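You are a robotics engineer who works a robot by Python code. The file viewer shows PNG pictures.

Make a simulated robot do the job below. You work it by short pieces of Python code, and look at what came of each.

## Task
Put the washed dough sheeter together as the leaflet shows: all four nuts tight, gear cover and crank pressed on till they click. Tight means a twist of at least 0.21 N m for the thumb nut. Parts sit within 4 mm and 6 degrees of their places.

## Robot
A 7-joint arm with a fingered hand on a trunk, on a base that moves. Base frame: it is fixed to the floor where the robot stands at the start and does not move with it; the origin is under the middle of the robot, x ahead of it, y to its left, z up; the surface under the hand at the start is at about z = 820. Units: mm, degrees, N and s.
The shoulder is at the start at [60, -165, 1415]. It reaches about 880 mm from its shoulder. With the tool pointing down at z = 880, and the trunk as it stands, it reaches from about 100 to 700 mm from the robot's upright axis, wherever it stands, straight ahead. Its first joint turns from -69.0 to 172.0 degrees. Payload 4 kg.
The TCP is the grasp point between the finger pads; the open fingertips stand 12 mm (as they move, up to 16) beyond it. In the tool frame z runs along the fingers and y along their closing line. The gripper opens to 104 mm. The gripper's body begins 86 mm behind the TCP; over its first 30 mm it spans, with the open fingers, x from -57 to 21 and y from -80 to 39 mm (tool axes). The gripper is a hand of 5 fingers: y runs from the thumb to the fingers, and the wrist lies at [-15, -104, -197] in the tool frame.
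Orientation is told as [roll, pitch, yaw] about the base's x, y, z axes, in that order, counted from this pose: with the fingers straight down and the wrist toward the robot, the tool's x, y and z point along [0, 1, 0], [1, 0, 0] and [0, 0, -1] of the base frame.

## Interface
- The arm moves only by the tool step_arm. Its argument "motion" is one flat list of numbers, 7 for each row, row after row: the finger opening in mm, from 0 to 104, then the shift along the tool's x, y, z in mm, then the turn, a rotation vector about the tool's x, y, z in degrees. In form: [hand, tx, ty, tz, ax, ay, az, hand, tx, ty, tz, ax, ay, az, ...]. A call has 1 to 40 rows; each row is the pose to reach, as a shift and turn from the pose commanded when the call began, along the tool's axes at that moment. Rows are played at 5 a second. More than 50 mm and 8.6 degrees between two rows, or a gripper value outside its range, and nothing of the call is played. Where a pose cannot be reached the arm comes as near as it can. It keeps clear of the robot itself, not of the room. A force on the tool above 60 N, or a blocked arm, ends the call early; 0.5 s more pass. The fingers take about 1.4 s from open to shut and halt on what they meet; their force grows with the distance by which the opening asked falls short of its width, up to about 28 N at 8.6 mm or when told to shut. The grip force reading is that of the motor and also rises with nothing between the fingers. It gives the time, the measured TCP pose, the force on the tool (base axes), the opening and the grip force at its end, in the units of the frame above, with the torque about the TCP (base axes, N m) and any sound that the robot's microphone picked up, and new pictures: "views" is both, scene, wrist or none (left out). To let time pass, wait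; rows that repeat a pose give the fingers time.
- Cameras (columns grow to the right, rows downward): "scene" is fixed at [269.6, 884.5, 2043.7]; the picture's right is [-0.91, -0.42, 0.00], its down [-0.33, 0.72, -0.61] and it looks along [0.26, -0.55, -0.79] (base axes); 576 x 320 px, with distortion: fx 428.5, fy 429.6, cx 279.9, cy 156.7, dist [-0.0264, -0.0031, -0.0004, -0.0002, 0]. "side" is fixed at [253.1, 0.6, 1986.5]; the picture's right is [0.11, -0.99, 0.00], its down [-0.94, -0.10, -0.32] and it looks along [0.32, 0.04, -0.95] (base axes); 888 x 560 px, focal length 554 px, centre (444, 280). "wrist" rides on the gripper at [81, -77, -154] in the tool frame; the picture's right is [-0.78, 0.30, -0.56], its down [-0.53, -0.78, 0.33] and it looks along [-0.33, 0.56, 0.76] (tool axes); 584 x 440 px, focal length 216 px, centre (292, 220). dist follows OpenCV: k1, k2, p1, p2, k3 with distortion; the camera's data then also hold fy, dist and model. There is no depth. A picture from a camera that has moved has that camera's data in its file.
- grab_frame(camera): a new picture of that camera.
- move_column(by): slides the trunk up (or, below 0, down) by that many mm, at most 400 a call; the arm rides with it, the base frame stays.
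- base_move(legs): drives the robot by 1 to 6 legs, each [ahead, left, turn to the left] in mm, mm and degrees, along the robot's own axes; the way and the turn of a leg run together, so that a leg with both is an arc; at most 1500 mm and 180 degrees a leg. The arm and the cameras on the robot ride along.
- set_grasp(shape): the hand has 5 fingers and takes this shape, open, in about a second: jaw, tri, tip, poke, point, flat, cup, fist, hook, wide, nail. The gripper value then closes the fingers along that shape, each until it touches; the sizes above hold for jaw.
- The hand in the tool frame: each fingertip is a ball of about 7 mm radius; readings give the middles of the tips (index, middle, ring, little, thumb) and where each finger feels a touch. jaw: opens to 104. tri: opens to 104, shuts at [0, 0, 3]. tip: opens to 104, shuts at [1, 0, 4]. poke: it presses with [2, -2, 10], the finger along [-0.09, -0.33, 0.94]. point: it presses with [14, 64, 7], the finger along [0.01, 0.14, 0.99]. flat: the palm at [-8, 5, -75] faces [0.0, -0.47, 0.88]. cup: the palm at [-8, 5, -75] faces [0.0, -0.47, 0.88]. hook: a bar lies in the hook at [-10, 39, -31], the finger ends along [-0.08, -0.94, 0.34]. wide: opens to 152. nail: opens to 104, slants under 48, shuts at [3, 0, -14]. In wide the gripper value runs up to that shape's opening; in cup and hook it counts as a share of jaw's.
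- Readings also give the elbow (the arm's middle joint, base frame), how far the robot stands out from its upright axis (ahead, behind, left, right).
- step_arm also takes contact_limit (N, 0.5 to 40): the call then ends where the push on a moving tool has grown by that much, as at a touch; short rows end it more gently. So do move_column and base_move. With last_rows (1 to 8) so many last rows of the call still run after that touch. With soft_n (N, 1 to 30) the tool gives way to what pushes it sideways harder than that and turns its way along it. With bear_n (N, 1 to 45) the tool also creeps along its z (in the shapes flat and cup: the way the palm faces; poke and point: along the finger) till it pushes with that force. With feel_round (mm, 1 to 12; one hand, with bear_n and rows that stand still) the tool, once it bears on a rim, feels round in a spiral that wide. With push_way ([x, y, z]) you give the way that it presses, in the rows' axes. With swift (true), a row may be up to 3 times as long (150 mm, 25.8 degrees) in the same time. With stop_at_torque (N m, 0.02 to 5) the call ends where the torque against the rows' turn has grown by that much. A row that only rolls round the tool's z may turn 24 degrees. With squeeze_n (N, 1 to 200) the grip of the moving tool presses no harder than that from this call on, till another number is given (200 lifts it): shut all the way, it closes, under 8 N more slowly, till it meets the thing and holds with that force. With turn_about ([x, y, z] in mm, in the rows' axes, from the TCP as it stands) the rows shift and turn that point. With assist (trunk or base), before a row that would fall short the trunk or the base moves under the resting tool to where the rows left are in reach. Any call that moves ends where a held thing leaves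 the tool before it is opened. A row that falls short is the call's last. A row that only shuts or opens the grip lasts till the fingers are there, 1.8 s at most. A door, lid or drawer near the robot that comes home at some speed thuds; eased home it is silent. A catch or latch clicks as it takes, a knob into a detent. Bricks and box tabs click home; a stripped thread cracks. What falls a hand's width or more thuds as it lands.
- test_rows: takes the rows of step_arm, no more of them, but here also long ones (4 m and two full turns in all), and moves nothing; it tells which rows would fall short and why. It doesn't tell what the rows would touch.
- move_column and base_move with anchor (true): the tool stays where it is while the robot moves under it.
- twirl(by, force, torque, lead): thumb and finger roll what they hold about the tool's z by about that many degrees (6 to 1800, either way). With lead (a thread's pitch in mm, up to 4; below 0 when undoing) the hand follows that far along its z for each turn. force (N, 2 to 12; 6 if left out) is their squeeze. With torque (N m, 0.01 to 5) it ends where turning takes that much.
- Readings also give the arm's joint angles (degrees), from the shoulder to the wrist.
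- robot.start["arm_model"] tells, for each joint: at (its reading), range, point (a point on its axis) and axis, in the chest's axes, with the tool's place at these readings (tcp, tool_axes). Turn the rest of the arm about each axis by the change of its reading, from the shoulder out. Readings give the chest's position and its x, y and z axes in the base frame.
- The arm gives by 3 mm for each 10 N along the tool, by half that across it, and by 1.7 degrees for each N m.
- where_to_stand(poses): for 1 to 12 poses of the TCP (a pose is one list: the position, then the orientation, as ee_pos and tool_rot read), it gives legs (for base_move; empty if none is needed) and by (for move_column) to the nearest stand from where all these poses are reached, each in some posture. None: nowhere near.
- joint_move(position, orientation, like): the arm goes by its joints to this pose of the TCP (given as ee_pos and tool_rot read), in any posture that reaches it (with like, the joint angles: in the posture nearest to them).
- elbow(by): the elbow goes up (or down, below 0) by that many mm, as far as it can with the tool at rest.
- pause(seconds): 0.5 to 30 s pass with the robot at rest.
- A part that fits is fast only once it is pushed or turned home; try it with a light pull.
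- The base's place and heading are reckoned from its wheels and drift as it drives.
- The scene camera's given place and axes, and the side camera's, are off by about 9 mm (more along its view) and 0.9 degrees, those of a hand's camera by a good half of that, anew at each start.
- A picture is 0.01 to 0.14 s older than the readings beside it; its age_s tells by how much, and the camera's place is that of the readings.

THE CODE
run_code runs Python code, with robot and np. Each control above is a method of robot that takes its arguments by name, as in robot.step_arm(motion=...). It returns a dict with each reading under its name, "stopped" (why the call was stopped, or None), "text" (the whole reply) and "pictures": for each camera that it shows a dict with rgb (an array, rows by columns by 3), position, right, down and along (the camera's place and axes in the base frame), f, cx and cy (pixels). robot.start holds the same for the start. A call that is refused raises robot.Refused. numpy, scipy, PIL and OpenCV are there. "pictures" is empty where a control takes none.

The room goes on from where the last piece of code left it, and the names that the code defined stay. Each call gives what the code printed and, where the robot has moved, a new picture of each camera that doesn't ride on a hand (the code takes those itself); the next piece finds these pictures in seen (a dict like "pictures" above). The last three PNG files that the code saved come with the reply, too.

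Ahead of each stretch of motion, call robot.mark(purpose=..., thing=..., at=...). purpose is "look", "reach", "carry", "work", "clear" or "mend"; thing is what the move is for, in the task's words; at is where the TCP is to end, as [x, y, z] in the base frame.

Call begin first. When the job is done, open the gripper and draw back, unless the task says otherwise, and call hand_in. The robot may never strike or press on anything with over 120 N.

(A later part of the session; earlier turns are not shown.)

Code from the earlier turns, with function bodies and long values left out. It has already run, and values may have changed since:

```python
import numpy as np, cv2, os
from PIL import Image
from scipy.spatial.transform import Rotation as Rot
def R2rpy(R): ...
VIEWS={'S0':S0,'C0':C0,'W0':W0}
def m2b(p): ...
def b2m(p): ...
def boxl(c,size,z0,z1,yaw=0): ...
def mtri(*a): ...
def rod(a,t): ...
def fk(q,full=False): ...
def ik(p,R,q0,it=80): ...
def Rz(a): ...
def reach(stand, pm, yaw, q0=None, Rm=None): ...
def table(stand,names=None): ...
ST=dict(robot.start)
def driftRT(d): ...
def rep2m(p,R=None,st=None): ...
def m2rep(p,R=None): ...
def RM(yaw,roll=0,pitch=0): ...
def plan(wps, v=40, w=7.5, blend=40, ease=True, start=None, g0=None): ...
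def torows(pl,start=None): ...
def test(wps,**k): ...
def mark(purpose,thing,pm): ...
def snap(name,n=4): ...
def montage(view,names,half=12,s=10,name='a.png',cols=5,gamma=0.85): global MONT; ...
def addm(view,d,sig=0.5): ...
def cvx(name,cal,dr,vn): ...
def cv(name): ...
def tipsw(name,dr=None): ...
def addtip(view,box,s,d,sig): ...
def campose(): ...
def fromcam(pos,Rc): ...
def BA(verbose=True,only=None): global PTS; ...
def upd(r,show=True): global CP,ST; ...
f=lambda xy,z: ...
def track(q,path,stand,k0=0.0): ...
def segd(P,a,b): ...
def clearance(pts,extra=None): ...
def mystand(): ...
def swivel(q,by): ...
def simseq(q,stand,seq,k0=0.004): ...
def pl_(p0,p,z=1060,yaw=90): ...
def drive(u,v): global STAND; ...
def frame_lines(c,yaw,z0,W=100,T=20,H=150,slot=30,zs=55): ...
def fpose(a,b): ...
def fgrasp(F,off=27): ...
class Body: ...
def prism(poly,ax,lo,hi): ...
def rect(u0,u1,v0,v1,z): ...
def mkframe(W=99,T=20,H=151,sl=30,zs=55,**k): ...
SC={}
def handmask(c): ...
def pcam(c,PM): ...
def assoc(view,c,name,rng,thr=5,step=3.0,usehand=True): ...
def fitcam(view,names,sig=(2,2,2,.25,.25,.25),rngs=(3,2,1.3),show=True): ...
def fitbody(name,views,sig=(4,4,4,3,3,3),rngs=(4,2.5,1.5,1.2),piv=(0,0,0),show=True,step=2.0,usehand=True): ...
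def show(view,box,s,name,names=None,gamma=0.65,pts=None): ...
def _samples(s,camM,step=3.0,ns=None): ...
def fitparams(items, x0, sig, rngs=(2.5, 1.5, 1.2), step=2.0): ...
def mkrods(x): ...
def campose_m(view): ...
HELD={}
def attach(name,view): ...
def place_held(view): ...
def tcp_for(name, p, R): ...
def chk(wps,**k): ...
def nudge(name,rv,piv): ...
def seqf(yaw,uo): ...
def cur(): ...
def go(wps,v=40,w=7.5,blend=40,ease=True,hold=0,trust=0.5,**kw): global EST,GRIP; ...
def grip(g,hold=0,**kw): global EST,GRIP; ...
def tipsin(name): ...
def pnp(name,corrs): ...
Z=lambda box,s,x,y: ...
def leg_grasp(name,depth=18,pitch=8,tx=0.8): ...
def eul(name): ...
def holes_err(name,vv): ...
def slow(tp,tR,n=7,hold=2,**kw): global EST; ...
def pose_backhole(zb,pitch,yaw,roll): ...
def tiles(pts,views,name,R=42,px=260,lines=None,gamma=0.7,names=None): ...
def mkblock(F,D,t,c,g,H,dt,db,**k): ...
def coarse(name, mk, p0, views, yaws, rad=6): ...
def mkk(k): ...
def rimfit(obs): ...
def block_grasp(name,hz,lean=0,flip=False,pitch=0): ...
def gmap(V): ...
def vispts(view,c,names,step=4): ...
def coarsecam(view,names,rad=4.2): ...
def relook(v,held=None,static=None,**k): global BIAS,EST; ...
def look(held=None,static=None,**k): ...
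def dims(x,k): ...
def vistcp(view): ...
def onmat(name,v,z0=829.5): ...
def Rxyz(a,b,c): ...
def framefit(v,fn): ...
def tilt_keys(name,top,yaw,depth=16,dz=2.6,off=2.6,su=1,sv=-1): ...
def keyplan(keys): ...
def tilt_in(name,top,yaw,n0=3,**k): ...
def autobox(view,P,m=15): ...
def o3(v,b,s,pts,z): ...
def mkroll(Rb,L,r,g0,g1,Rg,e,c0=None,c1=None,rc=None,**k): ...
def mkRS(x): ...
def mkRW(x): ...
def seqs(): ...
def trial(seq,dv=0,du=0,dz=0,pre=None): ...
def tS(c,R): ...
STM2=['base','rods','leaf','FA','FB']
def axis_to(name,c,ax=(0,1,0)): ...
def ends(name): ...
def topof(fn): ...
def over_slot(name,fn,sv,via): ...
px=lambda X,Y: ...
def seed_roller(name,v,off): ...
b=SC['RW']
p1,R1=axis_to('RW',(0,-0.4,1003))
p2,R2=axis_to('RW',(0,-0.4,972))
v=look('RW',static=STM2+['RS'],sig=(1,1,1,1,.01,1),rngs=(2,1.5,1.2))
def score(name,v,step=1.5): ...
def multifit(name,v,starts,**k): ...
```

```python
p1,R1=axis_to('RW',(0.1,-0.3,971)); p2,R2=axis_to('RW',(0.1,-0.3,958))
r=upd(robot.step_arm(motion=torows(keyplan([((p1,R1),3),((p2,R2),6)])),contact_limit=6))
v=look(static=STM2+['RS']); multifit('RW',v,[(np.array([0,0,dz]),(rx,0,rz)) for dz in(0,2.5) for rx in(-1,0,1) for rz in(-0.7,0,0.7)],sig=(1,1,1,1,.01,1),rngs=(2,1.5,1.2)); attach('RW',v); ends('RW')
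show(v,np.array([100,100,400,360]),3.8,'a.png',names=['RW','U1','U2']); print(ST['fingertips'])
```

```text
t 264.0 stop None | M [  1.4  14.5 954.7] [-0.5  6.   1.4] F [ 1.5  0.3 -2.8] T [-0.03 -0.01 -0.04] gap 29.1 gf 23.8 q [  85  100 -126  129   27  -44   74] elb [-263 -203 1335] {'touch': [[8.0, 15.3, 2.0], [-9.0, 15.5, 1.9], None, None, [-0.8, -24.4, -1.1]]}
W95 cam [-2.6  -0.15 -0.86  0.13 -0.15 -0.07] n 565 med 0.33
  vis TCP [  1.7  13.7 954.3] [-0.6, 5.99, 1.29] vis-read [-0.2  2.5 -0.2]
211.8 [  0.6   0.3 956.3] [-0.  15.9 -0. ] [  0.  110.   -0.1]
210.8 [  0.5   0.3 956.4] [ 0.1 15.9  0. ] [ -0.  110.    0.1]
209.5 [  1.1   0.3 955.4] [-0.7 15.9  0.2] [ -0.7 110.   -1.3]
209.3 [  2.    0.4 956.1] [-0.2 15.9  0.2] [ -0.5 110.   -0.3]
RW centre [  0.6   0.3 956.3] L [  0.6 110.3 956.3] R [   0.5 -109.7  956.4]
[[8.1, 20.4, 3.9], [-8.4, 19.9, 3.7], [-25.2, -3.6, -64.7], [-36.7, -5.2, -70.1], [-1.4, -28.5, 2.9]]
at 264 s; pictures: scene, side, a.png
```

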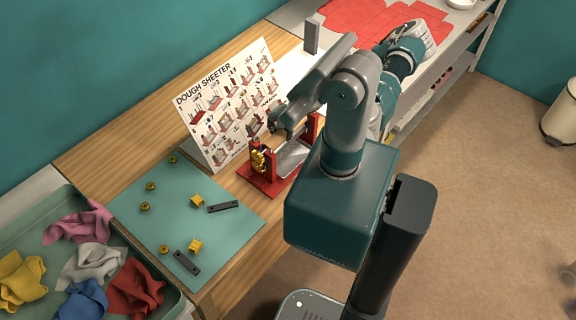

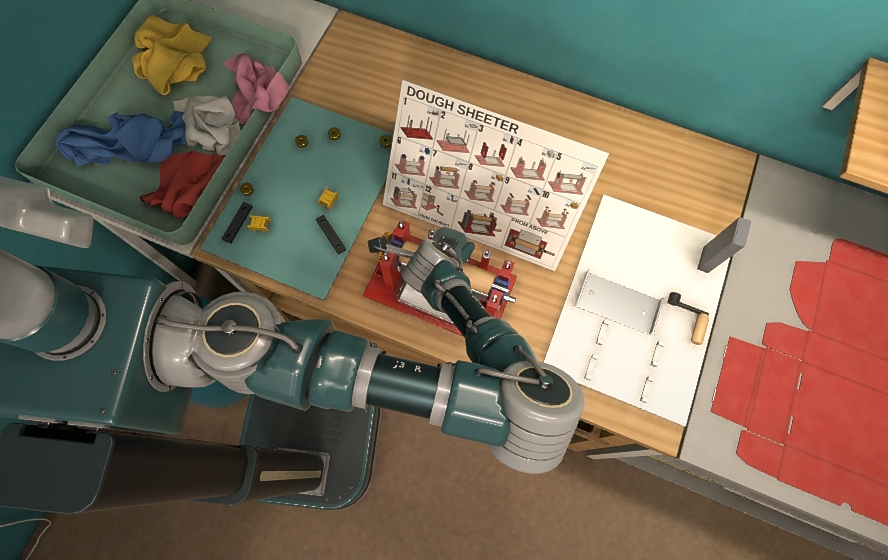

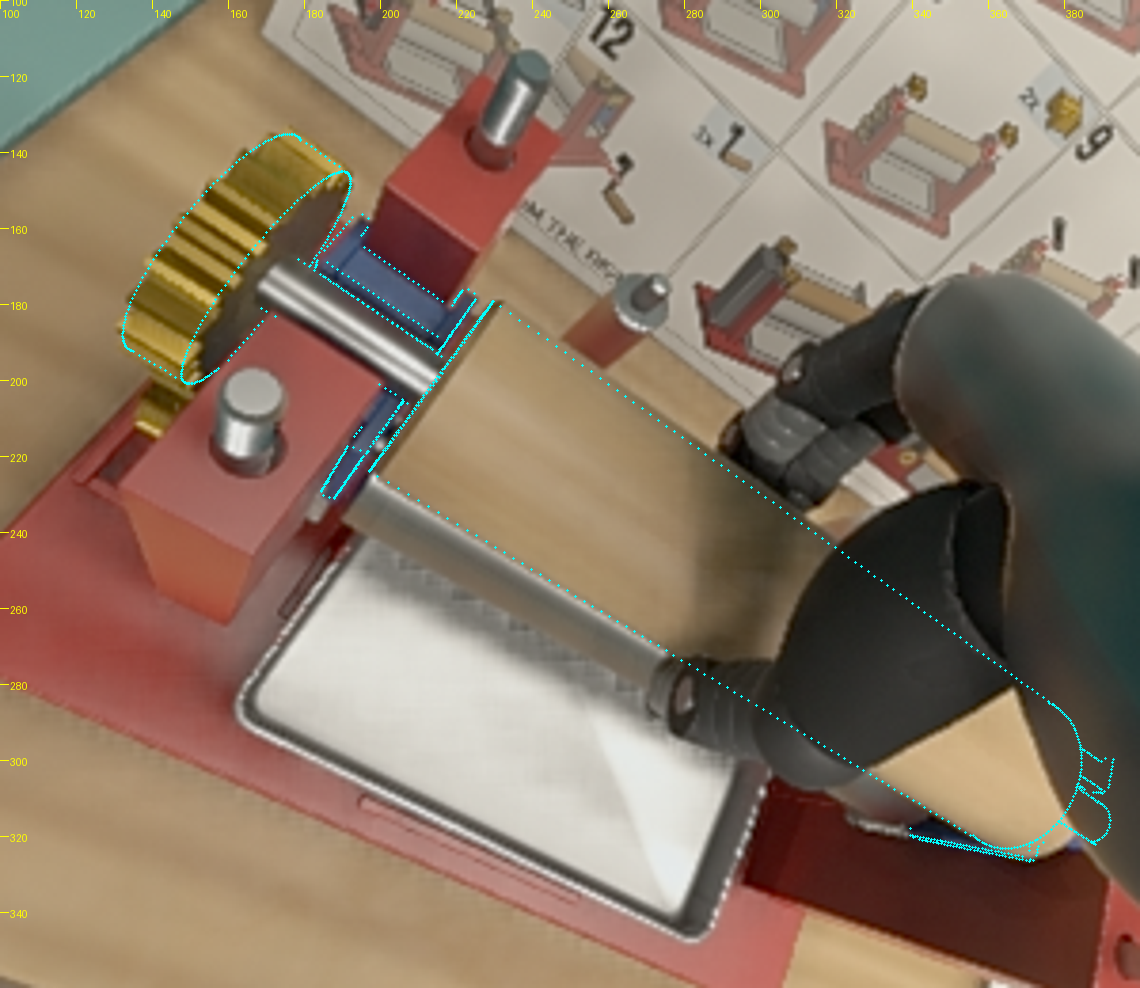

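```python
p,R=cur()
r=slow(p+[-0.5,-0.5,-4],R,n=4,hold=2,contact_limit=6)
v=look(static=STM2+['RS'])
show(v,np.array([100,100,400,360]),3.8,'a.png',names=['U1','U2']); print(ST['fingertips'])
```

```text
t 265.4 stop None | M [  0.9  14.3 949.9] [-0.4  6.1  1.5] F [ 1.4  0.1 -0.3] T [-0.01  0.02 -0.03] gap 28.4 gf 24.1 q [  85  100 -126  128   26  -44   75] elb [-258 -205 1338] {'mean force': [1.43, -0.56, 0.0], 'touch': [[7.8, 16.3, 1.7], [-8.1, 15.0, 1.8], None, None, [-0.1, -23.5, -1.0]]}
W96 cam [-1.9   0.27 -2.4   0.04 -0.14 -0.08] n 537 med 0.3
  vis TCP [  0.7  13.7 950.6] [-0.47, 6.03, 1.35] vis-read [-0.6  2.2  0.7]
[[8.1, 19.4, 2.4], [-9.2, 18.8, 4.3], [-25.2, -3.6, -64.7], [-36.7, -5.2, -70.1], [0.2, -25.7, 2.8]]
at 265 s; pictures: scene, side, a.png
```

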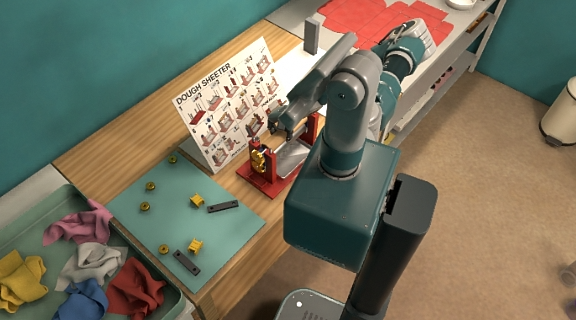

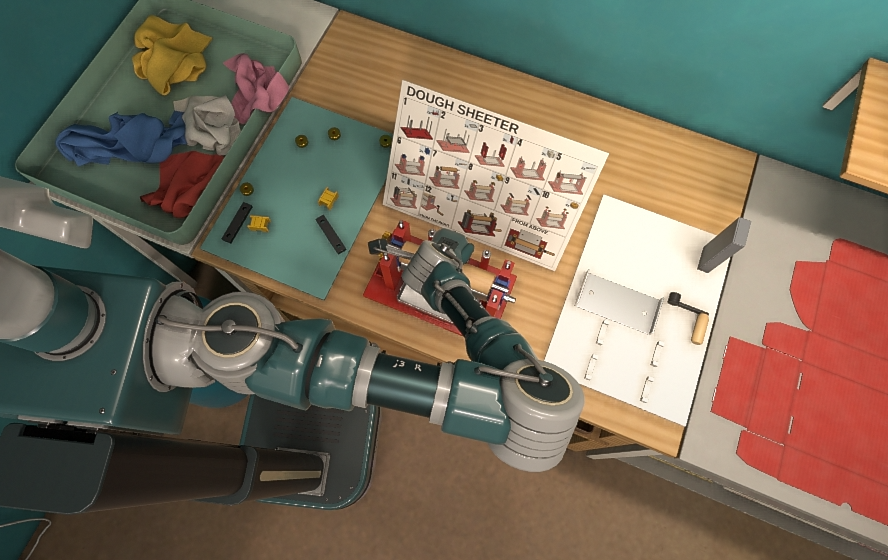

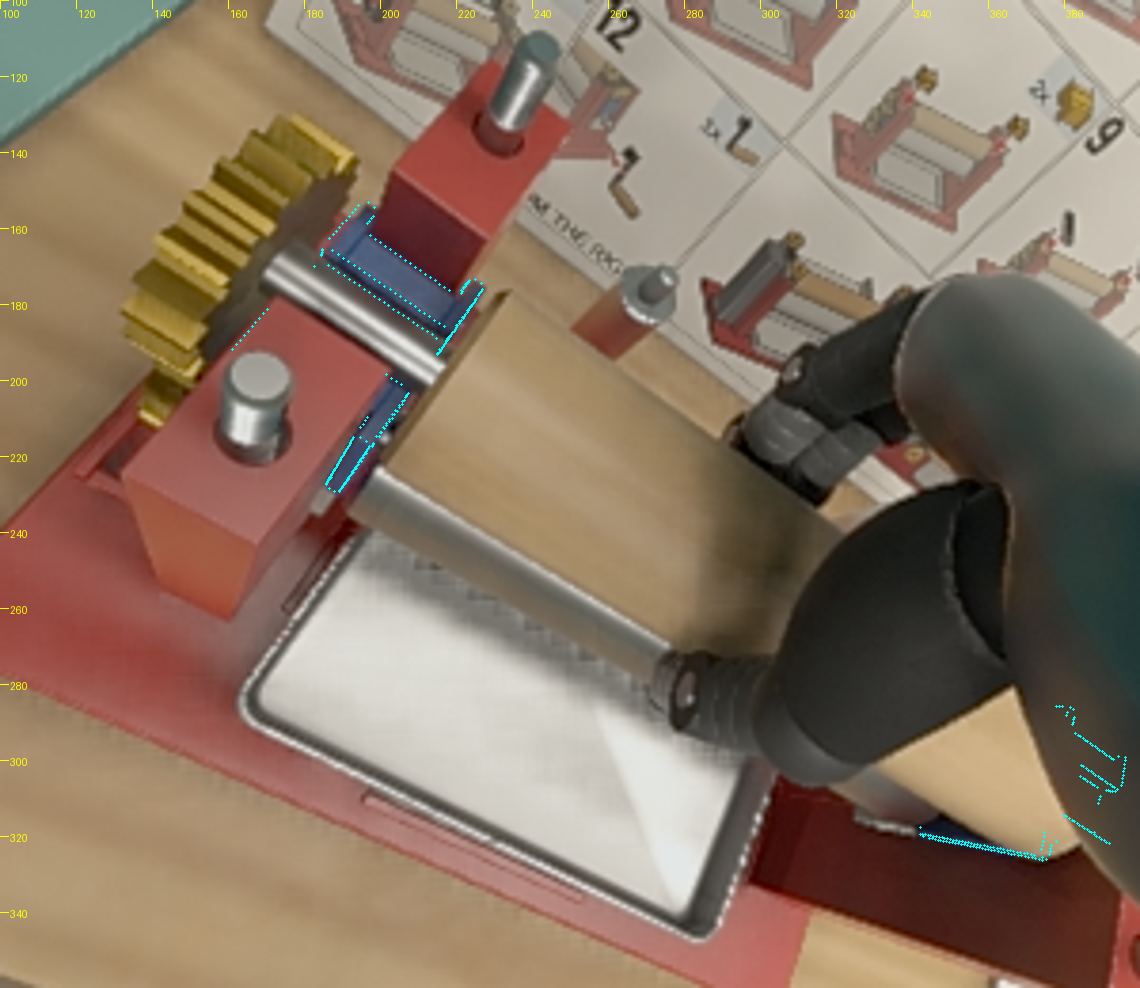

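```python
mark('clear','wooden roller',[5,18,1040])
r=grip(58); HELD.clear()
p,R=cur()
r=go([([p[0]+6,p[1]+3,1035],None,None)],v=45,hold=1)
SC['RW'].p=np.array([0,-0.3,961.]); SC['RW'].R=np.eye(3)
v=look(static=STM2); multifit('RW',v,[(np.array([0,0,dz]),(rx,0,0)) for dz in(-3,0,3) for rx in(-1,0,1)],sig=(1,1,1,1,.01,1),rngs=(2,1.5,1.2)); ends('RW')
show(v,np.array([100,140,400,380]),3.8,'a.png',names=['RW','U1','U2'])
for nm,fl in(('Y2',True),('Y1',False)):
  for lean in(0,10):
    g,Rg=block_grasp(nm,15.5,lean,fl,-5)
    w2=[([10,70,1052],None,None),([0,260,1040],RM(R2rpy(Rg)[2]/2,-lean/2,0),50),(g+[0,-15,130],Rg,46),(g+[0,0,42],Rg,46)]
    print(nm,lean,np.round(g,1)); chk(w2+[(g,None,None)],v=45,w=8)
```

```text
t 267.2 stop None | M [  0.3  13.4 951.6] [-0.6  5.9  1.5] F [-0.1 -0.9  5.5] T [-0.15  0.02  0.  ] gap 57.5 gf 0.1 q [  84  100 -126  128   26  -44   74] elb [-257 -204 1338] {'mean force': [0.67, 0.08, 0.8], 'touch': [None, None, [-26.4, -0.2, -30.3], None, None]}
t 269.1 stop None | M [   7.2   17.9 1032.8] [-0.4  6.   1.5] F [ 0.6 -0.  -0.2] T [0.01 0.01 0.02] gap 57.6 gf 0.0 q [  85  107 -110  136   45  -54   59] elb [-295 -209 1344] {}
W97 cam [-1.93 -0.1  -1.96  0.13 -0.23  0.01] n 650 med 0.23
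  vis TCP [   7.1   18.3 1032.9] [-0.64, 6.03, 1.32] vis-read [-0.6  2.9  0.5]
259.6 [  2.6  -0.8 959.7] [ 1.3 -0.   1.1] [ -2.1 110.    2.5]
259.2 [  0.4  -0.9 957.9] [ 1.3 -0.   0.1] [ -0.3 110.    2.5]
257.7 [  0.5  -0.9 958. ] [ 1.4 -0.   0.1] [ -0.2 110.    2.7]
250.7 [  0.6  -0.9 958.7] [ 1.5 -0.   0.2] [ -0.4 110.    2.9]
RW centre [  2.6  -0.8 959.7] L [  0.5 109.1 962.2] R [   4.8 -110.8  957.2]
Y2 0 [-20.9 442.1 848.4]
rows 14 err 0 clear 80 lim 1 [  56   19 -111  103    7  -80  109] | would fall short: row 5 (row 5: joint 4 at its end (1 is at the shoulder); short by 34.0 mm and 2.0 degrees; another posture of the arm reaches the last pose; with assist the robot looks for a place from which the rows are in reach)
Y2 10 [-21.1 442.7 848.4]
rows 14 err 0 clear 93 lim 0 [  59   13 -113   99   13  -89  106] | would fall short: row 5 (row 5: joint 4 at its end (1 is at the shoulder); short by 45.0 mm and 2.0 degrees; another posture of the arm reaches the last pose; with assist the robot looks for a place from which the rows are in reach)
Y1 0 [ 93.4 328.3 848.4]
rows 17 err 0 clear 38 lim 3 [  60   44 -101   83  113  -23  -59] | every row is in reach
Y1 10 [ 92.8 328.4 848.4]
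rows 17 err 0 clear 43 lim 2 [  74   42 -124   90   75   -3  -17] | every row is in reach
at 269 s; pictures: scene, side, a.png
```

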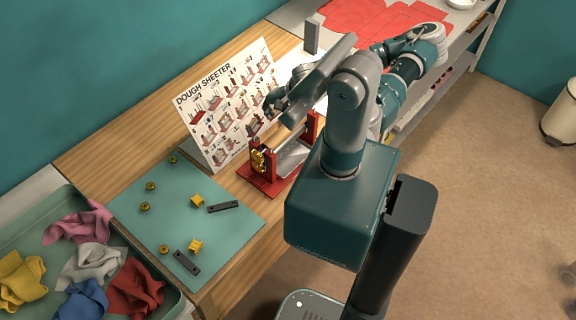

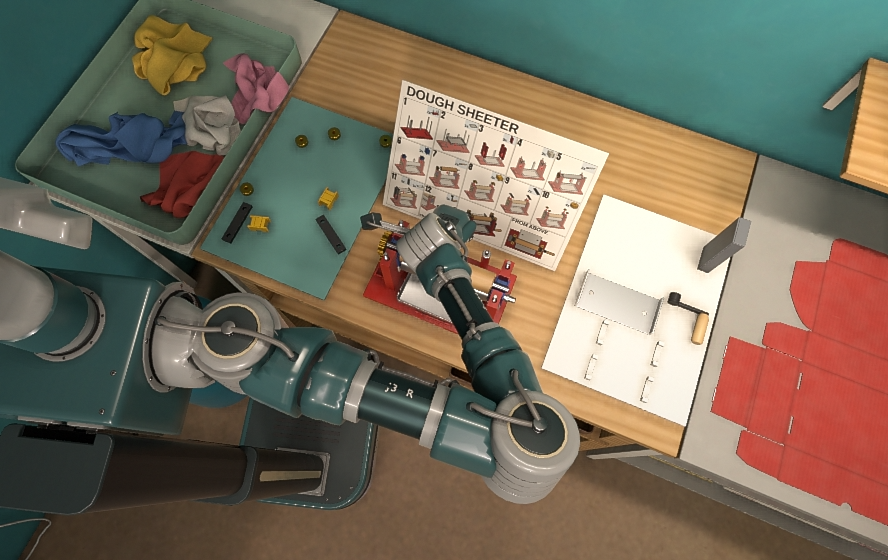

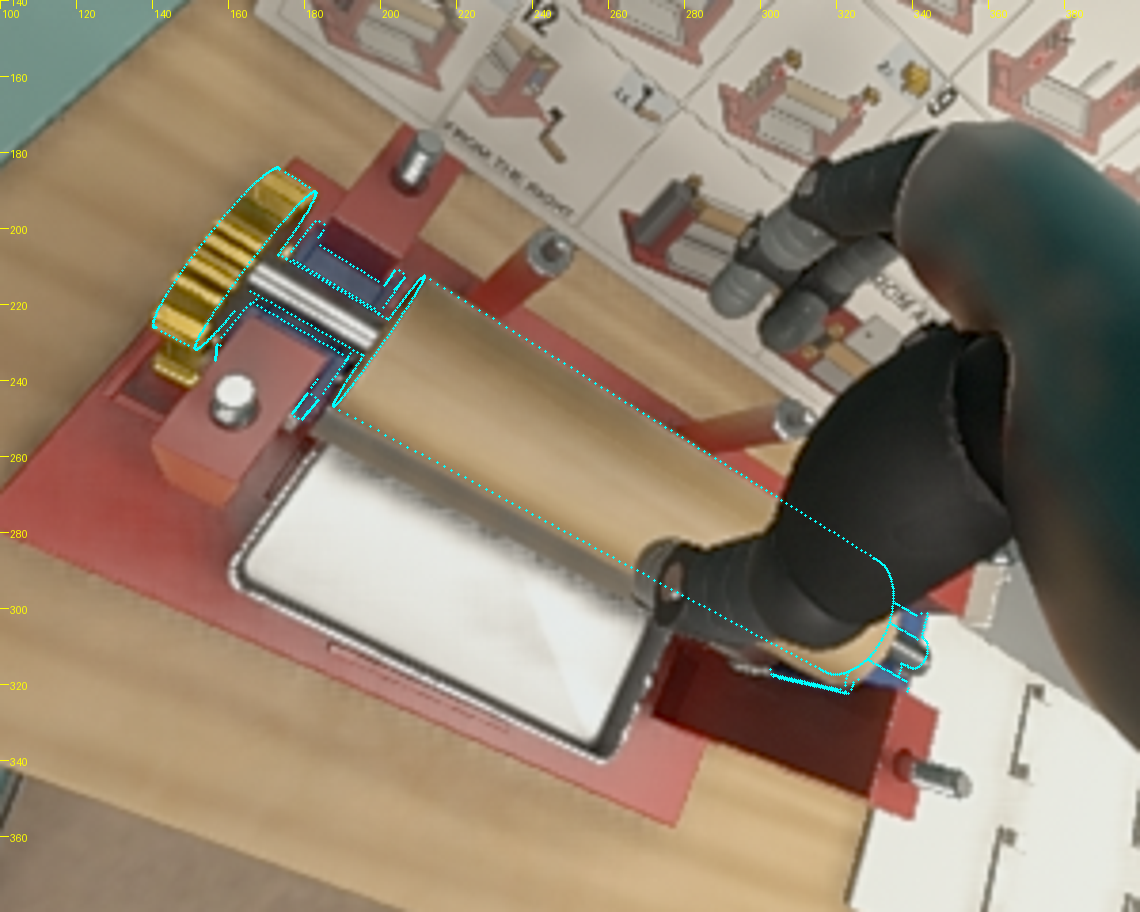

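```python
RWnow=(SC['RW'].p.copy(),SC['RW'].R.copy()); RSnow=(SC['RS'].p.copy(),SC['RS'].R.copy())
keep={k:SC.pop(k) for k in ['RS']}
def mkRW2(x): return mkroll(x[5],x[6],x[7],x[8],x[9],x[10],x[11],p=x[:3],R=Rxyz(x[3],0,x[4]))
x2=fitparams([('RW',mkRW2,['W0','W1','S0','W65','W66','W67','W90'])],[35,-408.8,856.2,0,0,21.3,93,5.8,128,138.3,24.6,128],[2,2,3,.3,.5,2,2,.3,2,2,1,3])
show('W90',np.array([120,160,380,340]),4.4,'a.png',names=['RW'])
show('W67',np.array([170,90,400,280]),4.6,'b.png',names=['RW'])
SC.update(keep)
```

```text
x [35.16, -409.21, 855.26, 0.41, -0.02, 21.96, 92.93, 5.93, 128.07, 138.52, 24.34, 127.74] 
 sd [0.19, 0.17, 0.3, 0.13, 0.08, 0.1, 0.18, 0.09, 0.2, 0.21, 0.13, 0.61] n 2309 med 0.26
at 269 s; pictures: a.png, b.png
```

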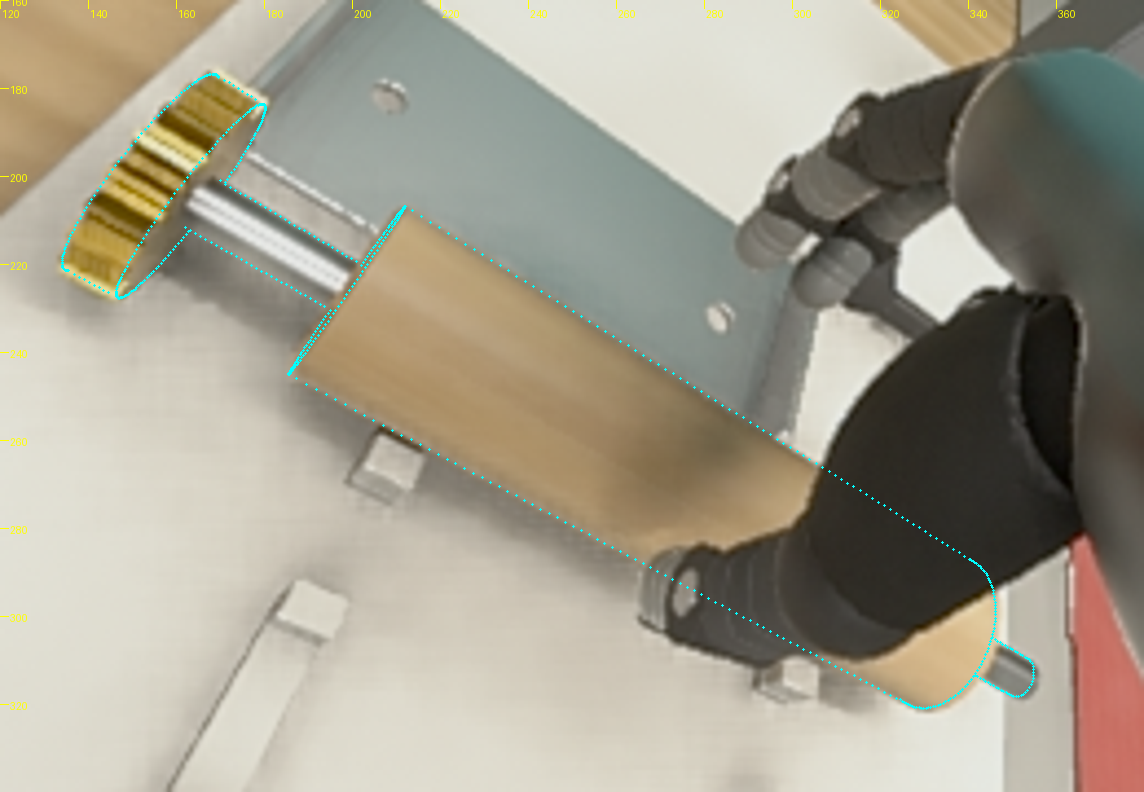

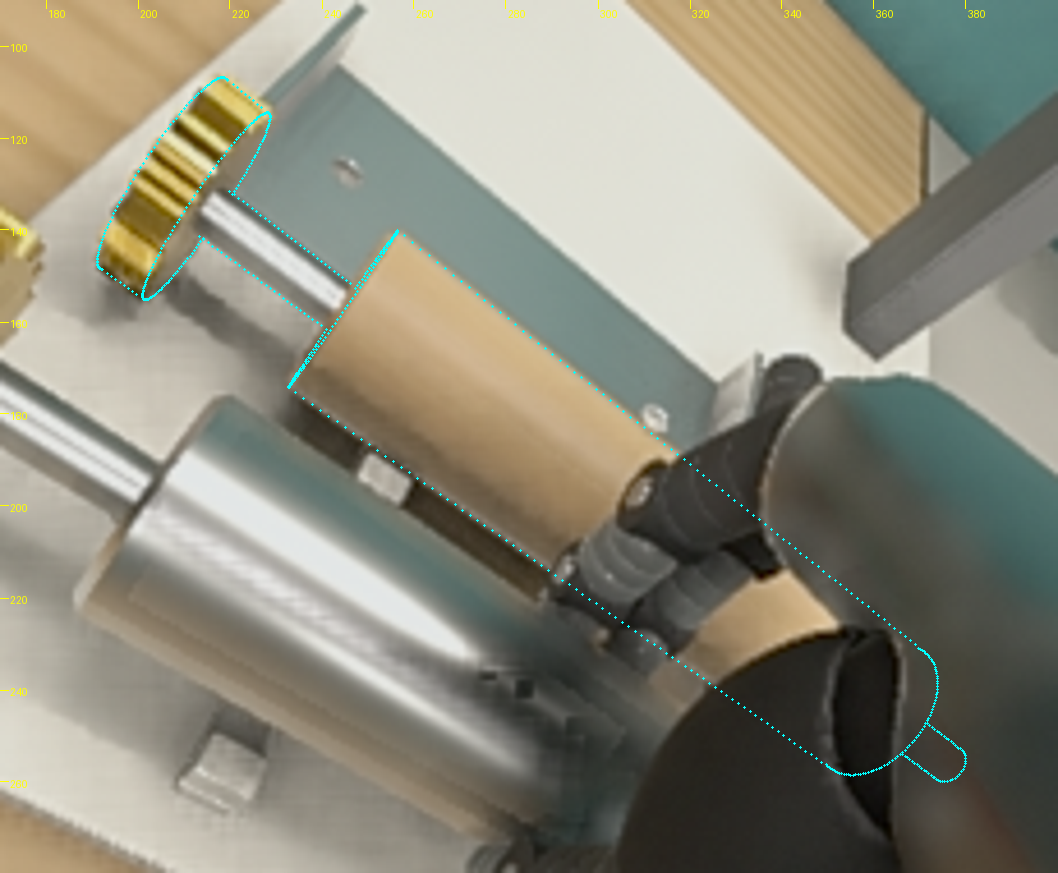

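```python
SC['RW']=mkroll(21.9,92.9,5.9,128.05,138.5,24.5,128,p=[0,-0.6,961.5])
fitbody('RW',['W97','W96'],sig=(.7,1,2,1,.01,.4),rngs=(2.5,1.5,1.2)); ends('RW')
show('W97',np.array([100,140,400,380]),3.8,'a.png',names=['RW'])
g,Rg=block_grasp('Y2',15.5,0,True,-5)
w2=[([32,75,1050],RM(3,0,8),None),([60,190,1042],RM(8,0,6),52),([35,330,990],RM(14,0,0),46),(g+[0,-5,95],Rg,46),(g+[0,0,42],Rg,46)]
chk(w2,v=45,w=8); chk(w2+[(g,None,None)],v=45,w=8)
simseq(np.array(ST['joint angles'],float),mystand(),[('y2',w2+[(g,None,None)])])
```

```text
RW p [ -0.07  -1.43 961.91] rpy [-0.11  0.    0.09] n 548 med 0.36 sd [0.23 0.07 0.5  0.22 0.01 0.13]
RW centre [ -0.1  -1.4 961.9] L [ -0.3 108.6 961.7] R [   0.1 -111.4  962.1]
rows 14 err 0 clear 94 lim 9 [  59   21 -108  109   10  -85  106] | every row is in reach
rows 15 err 0 clear 73 lim 9 [  55   20 -109  103    6  -80  107] | every row is in reach
 y2     err    0 clear   72 lim   9 [  54   20 -108  103    6  -80  107] [ -35  111 1150]
at 269 s; pictures: scene, side, a.png
```

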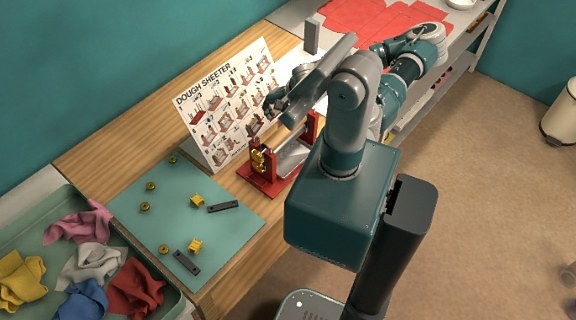

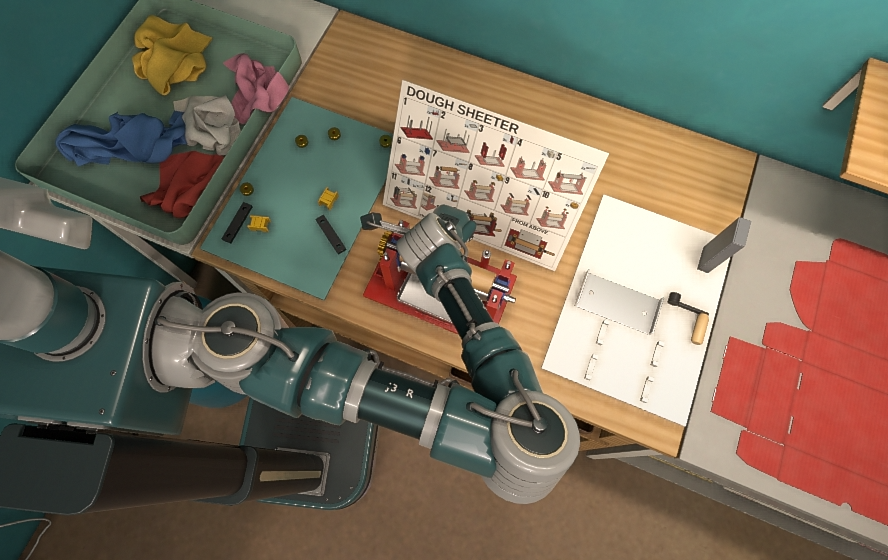

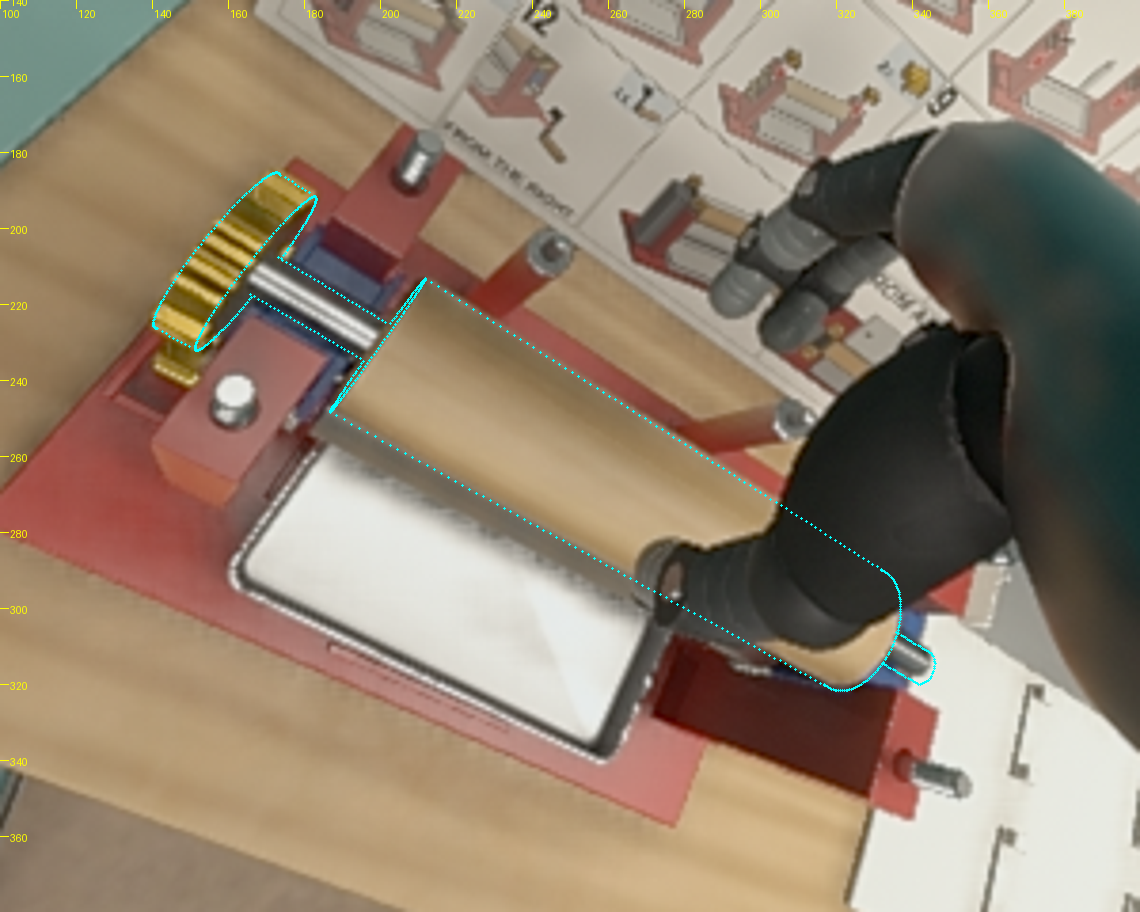

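```python
mark('reach','first yellow block',g)
r=go(w2,v=45,w=8,hold=2)
STATIC=['base','rods','matL','leaf','Y1','Y2','FB']
v=look(); fitbody('Y2',[v],sig=(2,2,.2,.2,.2,3),rngs=(2,1.5,1.2))
show(v,np.array([120,100,420,400]),3.6,'a.png',names=['Y1','Y2','matL'])
Image.fromarray(VIEWS[v]['rgb']).resize((1168,880),Image.BICUBIC).save('b.png')
```

```text
t 272.6 stop None | M [-24.  441.6 895.3] [ 0.3 -5.1 16.4] F [0.4 0.7 0.4] T [0.   0.03 0.04] gap 47.0 gf 0.0 q [  63   20 -113  111   12  -85  111] elb [  -8  115 1189] {'mean force': [-0.06, -0.02, -0.29]}
W98 cam [-1.25 -0.98  0.28  0.06 -0.06  0.02] n 205 med 0.21
  vis TCP [-22.  441.3 894. ] [0.22, -4.99, 16.46] vis-read [ 1.4  2.3 -0.8]
Y2 p [-21.7  442.17 829.54] rpy [  0.02   0.01 105.98] n 141 med 0.26 sd [0.25 0.21 0.21 0.2  0.21 0.65]
at 273 s; pictures: scene, side, a.png, b.png
```

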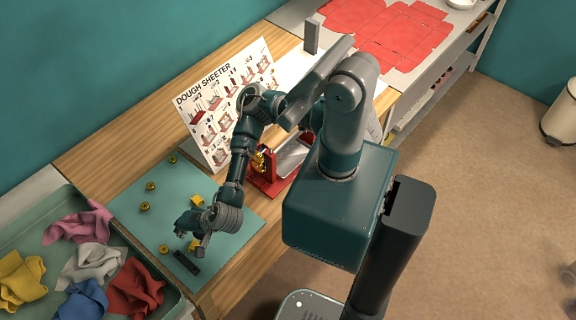

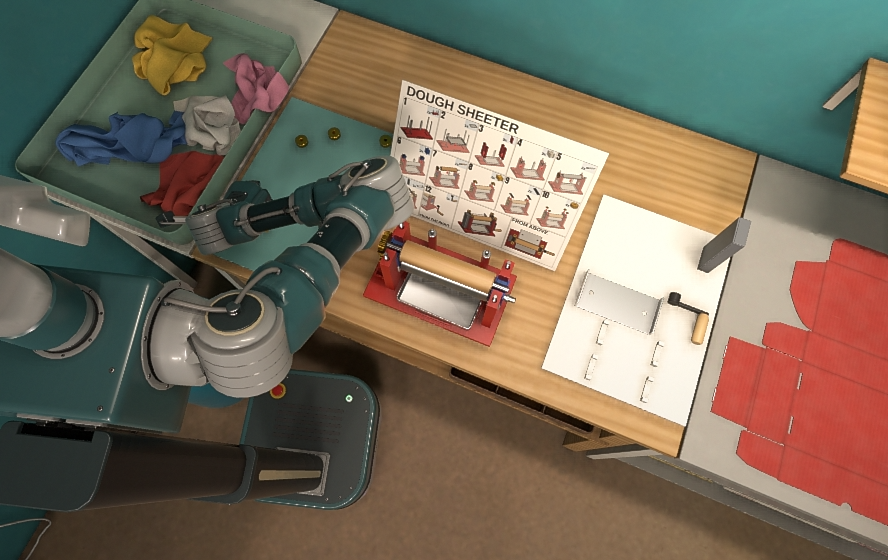

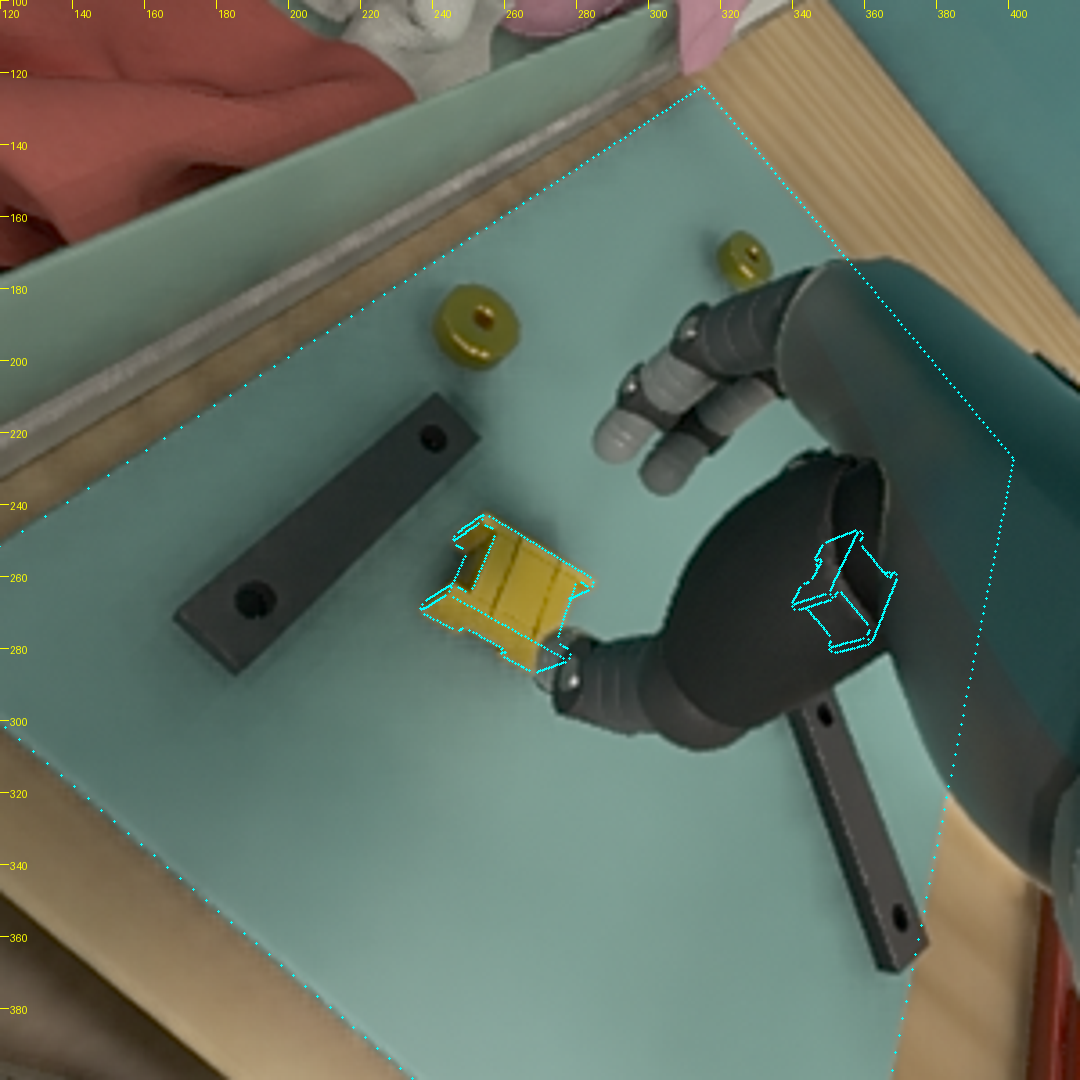

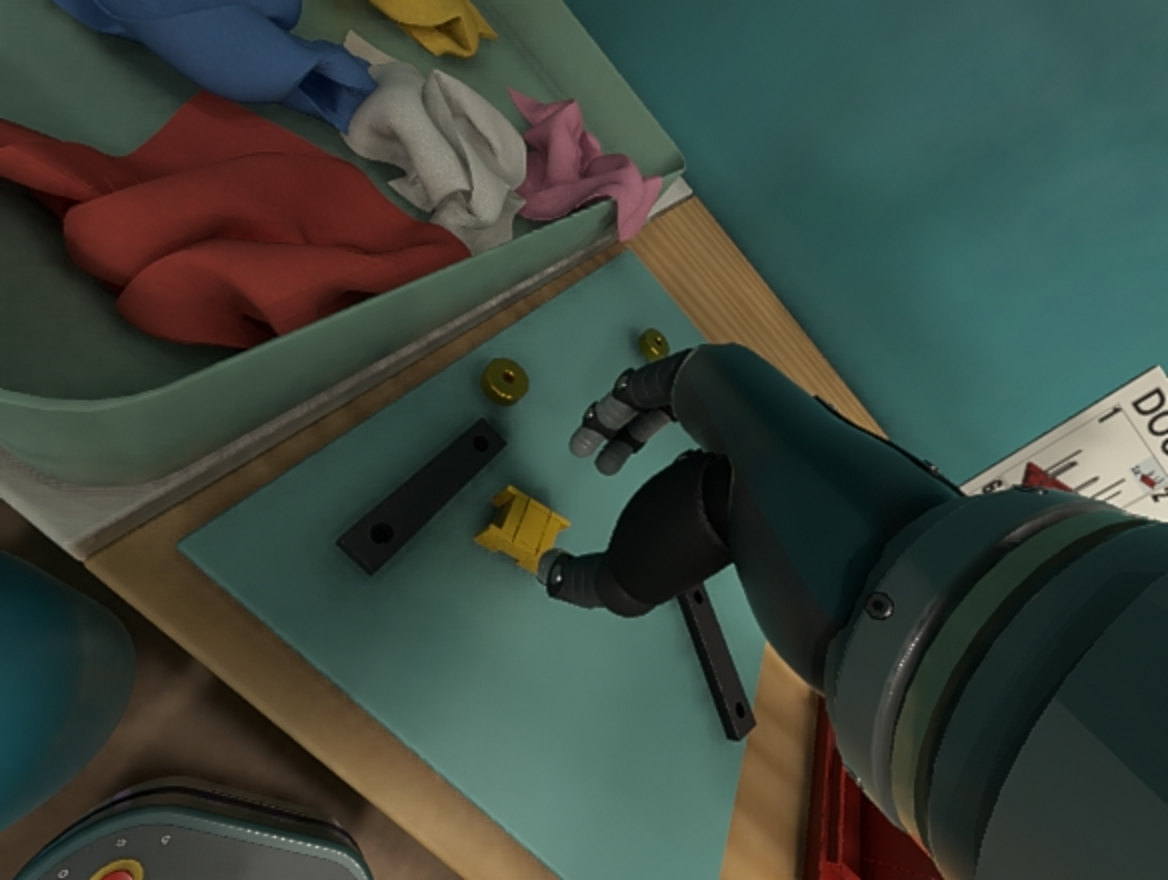

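```python
g,Rg=block_grasp('Y2',14.8,0,True,-5)
r=go([(g+[0,0,22],Rg,None),(g,Rg,None)],v=22,blend=10,hold=1)
v=look(); tipsin('Y2'); print(cur()[0]-g)
show(v,np.array([200,160,360,320]),6,'a.png',names=['Y2'])
```

```text
t 273.9 stop None | M [-21.3 442.3 846.9] [ 0.3 -5.  16.1] F [-0.1 -1.   0.8] T [ 0.01 -0.03 -0.01] gap 47.0 gf 0.0 q [  59   19 -115  104    8  -80  113] elb [ -18  121 1168] {}
W99 cam [ 0.43 -0.47  1.73 -0.01  0.03  0.  ] n 172 med 0.24
  vis TCP [-19.4 441.2 847. ] [0.33, -4.94, 16.01] vis-read [ 2.5  1.3 -0.3]
tips in Y2 [[7.7, -32.1, 15.9], [-9.3, -32.1, 15.9], [-26.8, 9.8, 71.2], [-37.8, 11.1, 77.9], [-2.1, 28.8, 12.1]] touch []
[ 1.55636423 -0.92027886 -0.74611035]
at 274 s; pictures: scene, side, a.png
```

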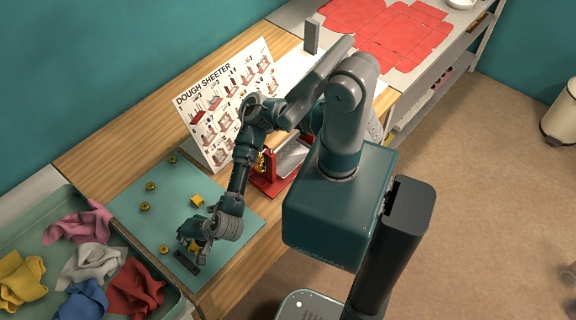

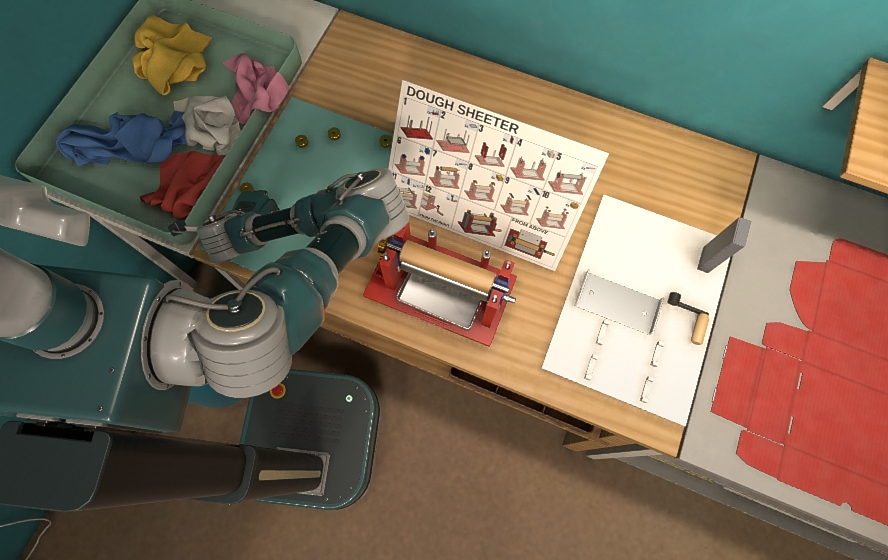

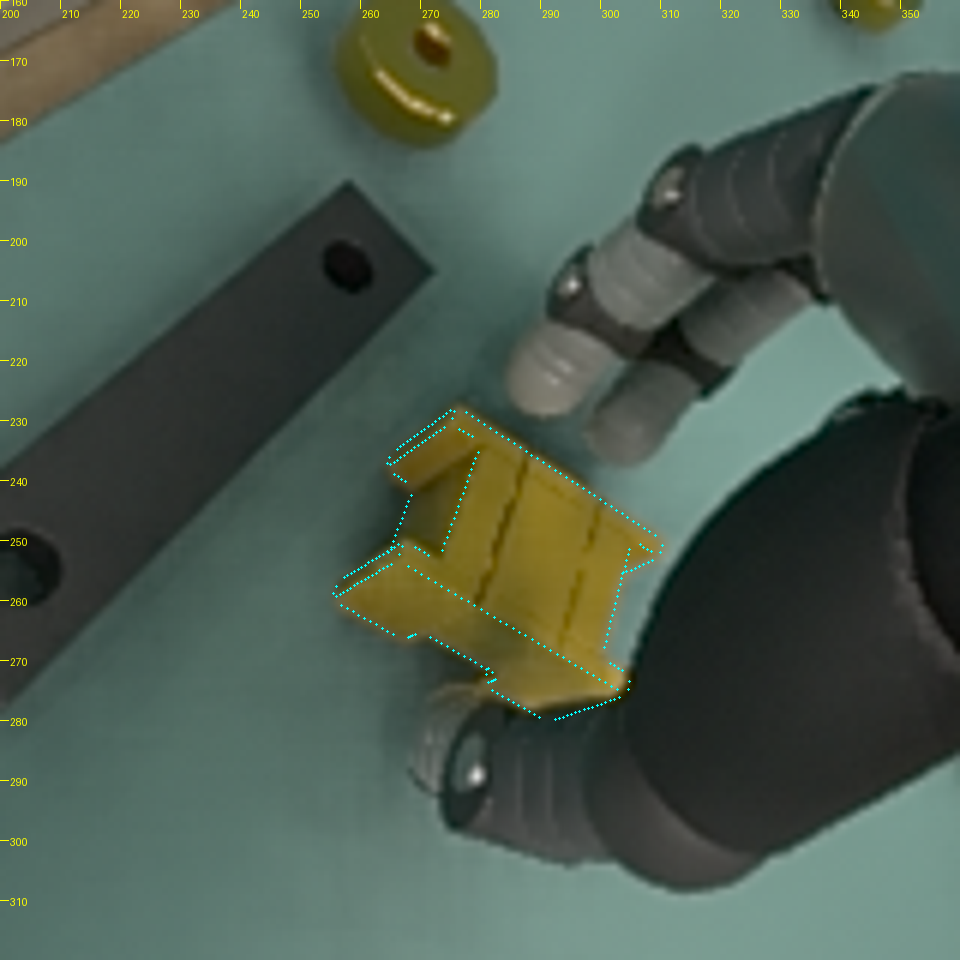

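```python
r=grip(0,squeeze_n=12)
STATIC=['base','rods','matL','leaf','Y1','FB']
SC['Y2'].R=SC['Y2'].R@Rz(180)
v=look(); fitbody('Y2',[v],sig=(2,2,.5,2,1,4),rngs=(3,2,1.2),piv=(0,0,14)); attach('Y2',v); tipsin('Y2')
show(v,np.array([200,160,360,320]),6,'a.png',names=['Y2'])
p,R=cur()
via=[(p+[3,-3,70],None,None),([40,300,1020],RM(50,0,0),None),([25,150,1062],RM(75,3,2),None),([5,-50,1062],RM(88,6,5),None)]
top,fy=topof('FA')
for sv in(1,-1):
    w=over_slot('Y2','FA',sv,via); K=tilt_keys('Y2',top,fy,sv=sv,depth=9)
    print(sv,np.round(w[-1][0],1),np.round(R2rpy(w[-1][1]),1)); chk(w,v=45,w=8); chk(w+[(k[0][0],k[0][1],None) for k in K],v=45,w=8)
```

```text
t 275.5 stop None | M [-19.7 441.9 846.7] [ 0.3 -5.  16. ] F [ 0.1  0.1 -0.3] T [0.01 0.01 0.  ] gap 23.3 gf 11.6 q [  59   19 -115  104    8  -80  113] elb [ -22  124 1168] {'mean force': [-0.08, -0.06, 0.28], 'touch': [[8.6, 12.5, 2.8], [-7.7, 11.9, 3.8], None, None, [0.1, -16.4, 3.3]]}
W100 cam [ 0.1  -0.42  1.84 -0.02 -0.01  0.01] n 84 med 0.11
  vis TCP [-19.  441.6 846.5] [0.3, -4.99, 15.99] vis-read [ 2.5  1.5 -0.5]
Y2 p [-21.6  442.43 829.5 ] rpy [ -1.24  -0.08 -74.92] n 101 med 0.37 sd [0.57 0.25 0.5  1.21 1.78 0.79]
tips in Y2 [[-6.7, 19.0, 14.8], [10.4, 18.6, 15.4], [27.0, -10.4, 71.5], [38.5, -12.4, 78.5], [2.3, -19.1, 12.2]] touch [[-7.3, 14.5, 15.7], [9.0, 14.2, 14.5], None, None, [1.7, -14.1, 12.0]]
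1 [   3.2 -102.6 1015.1] [ 8.6  5.6 91.4]
rows 18 err 0 clear 99 lim 16 [ 100   99 -120   89  122  -77  -92] | every row is in reach
rows 20 err 0 clear 99 lim 16 [ 100  101 -127   82  138  -73 -111] | every row is in reach
-1 [   3.2 -114.  1015.9] [  8.6 -18.2  88.1]
rows 20 err 0 clear 99 lim 9 [  99   94 -133   68  155  -87 -117] | every row is in reach
rows 22 err 0 clear 99 lim 7 [  99  101 -126   82  138  -73 -111] | every row is in reach
at 275 s; pictures: scene, side, a.png
```

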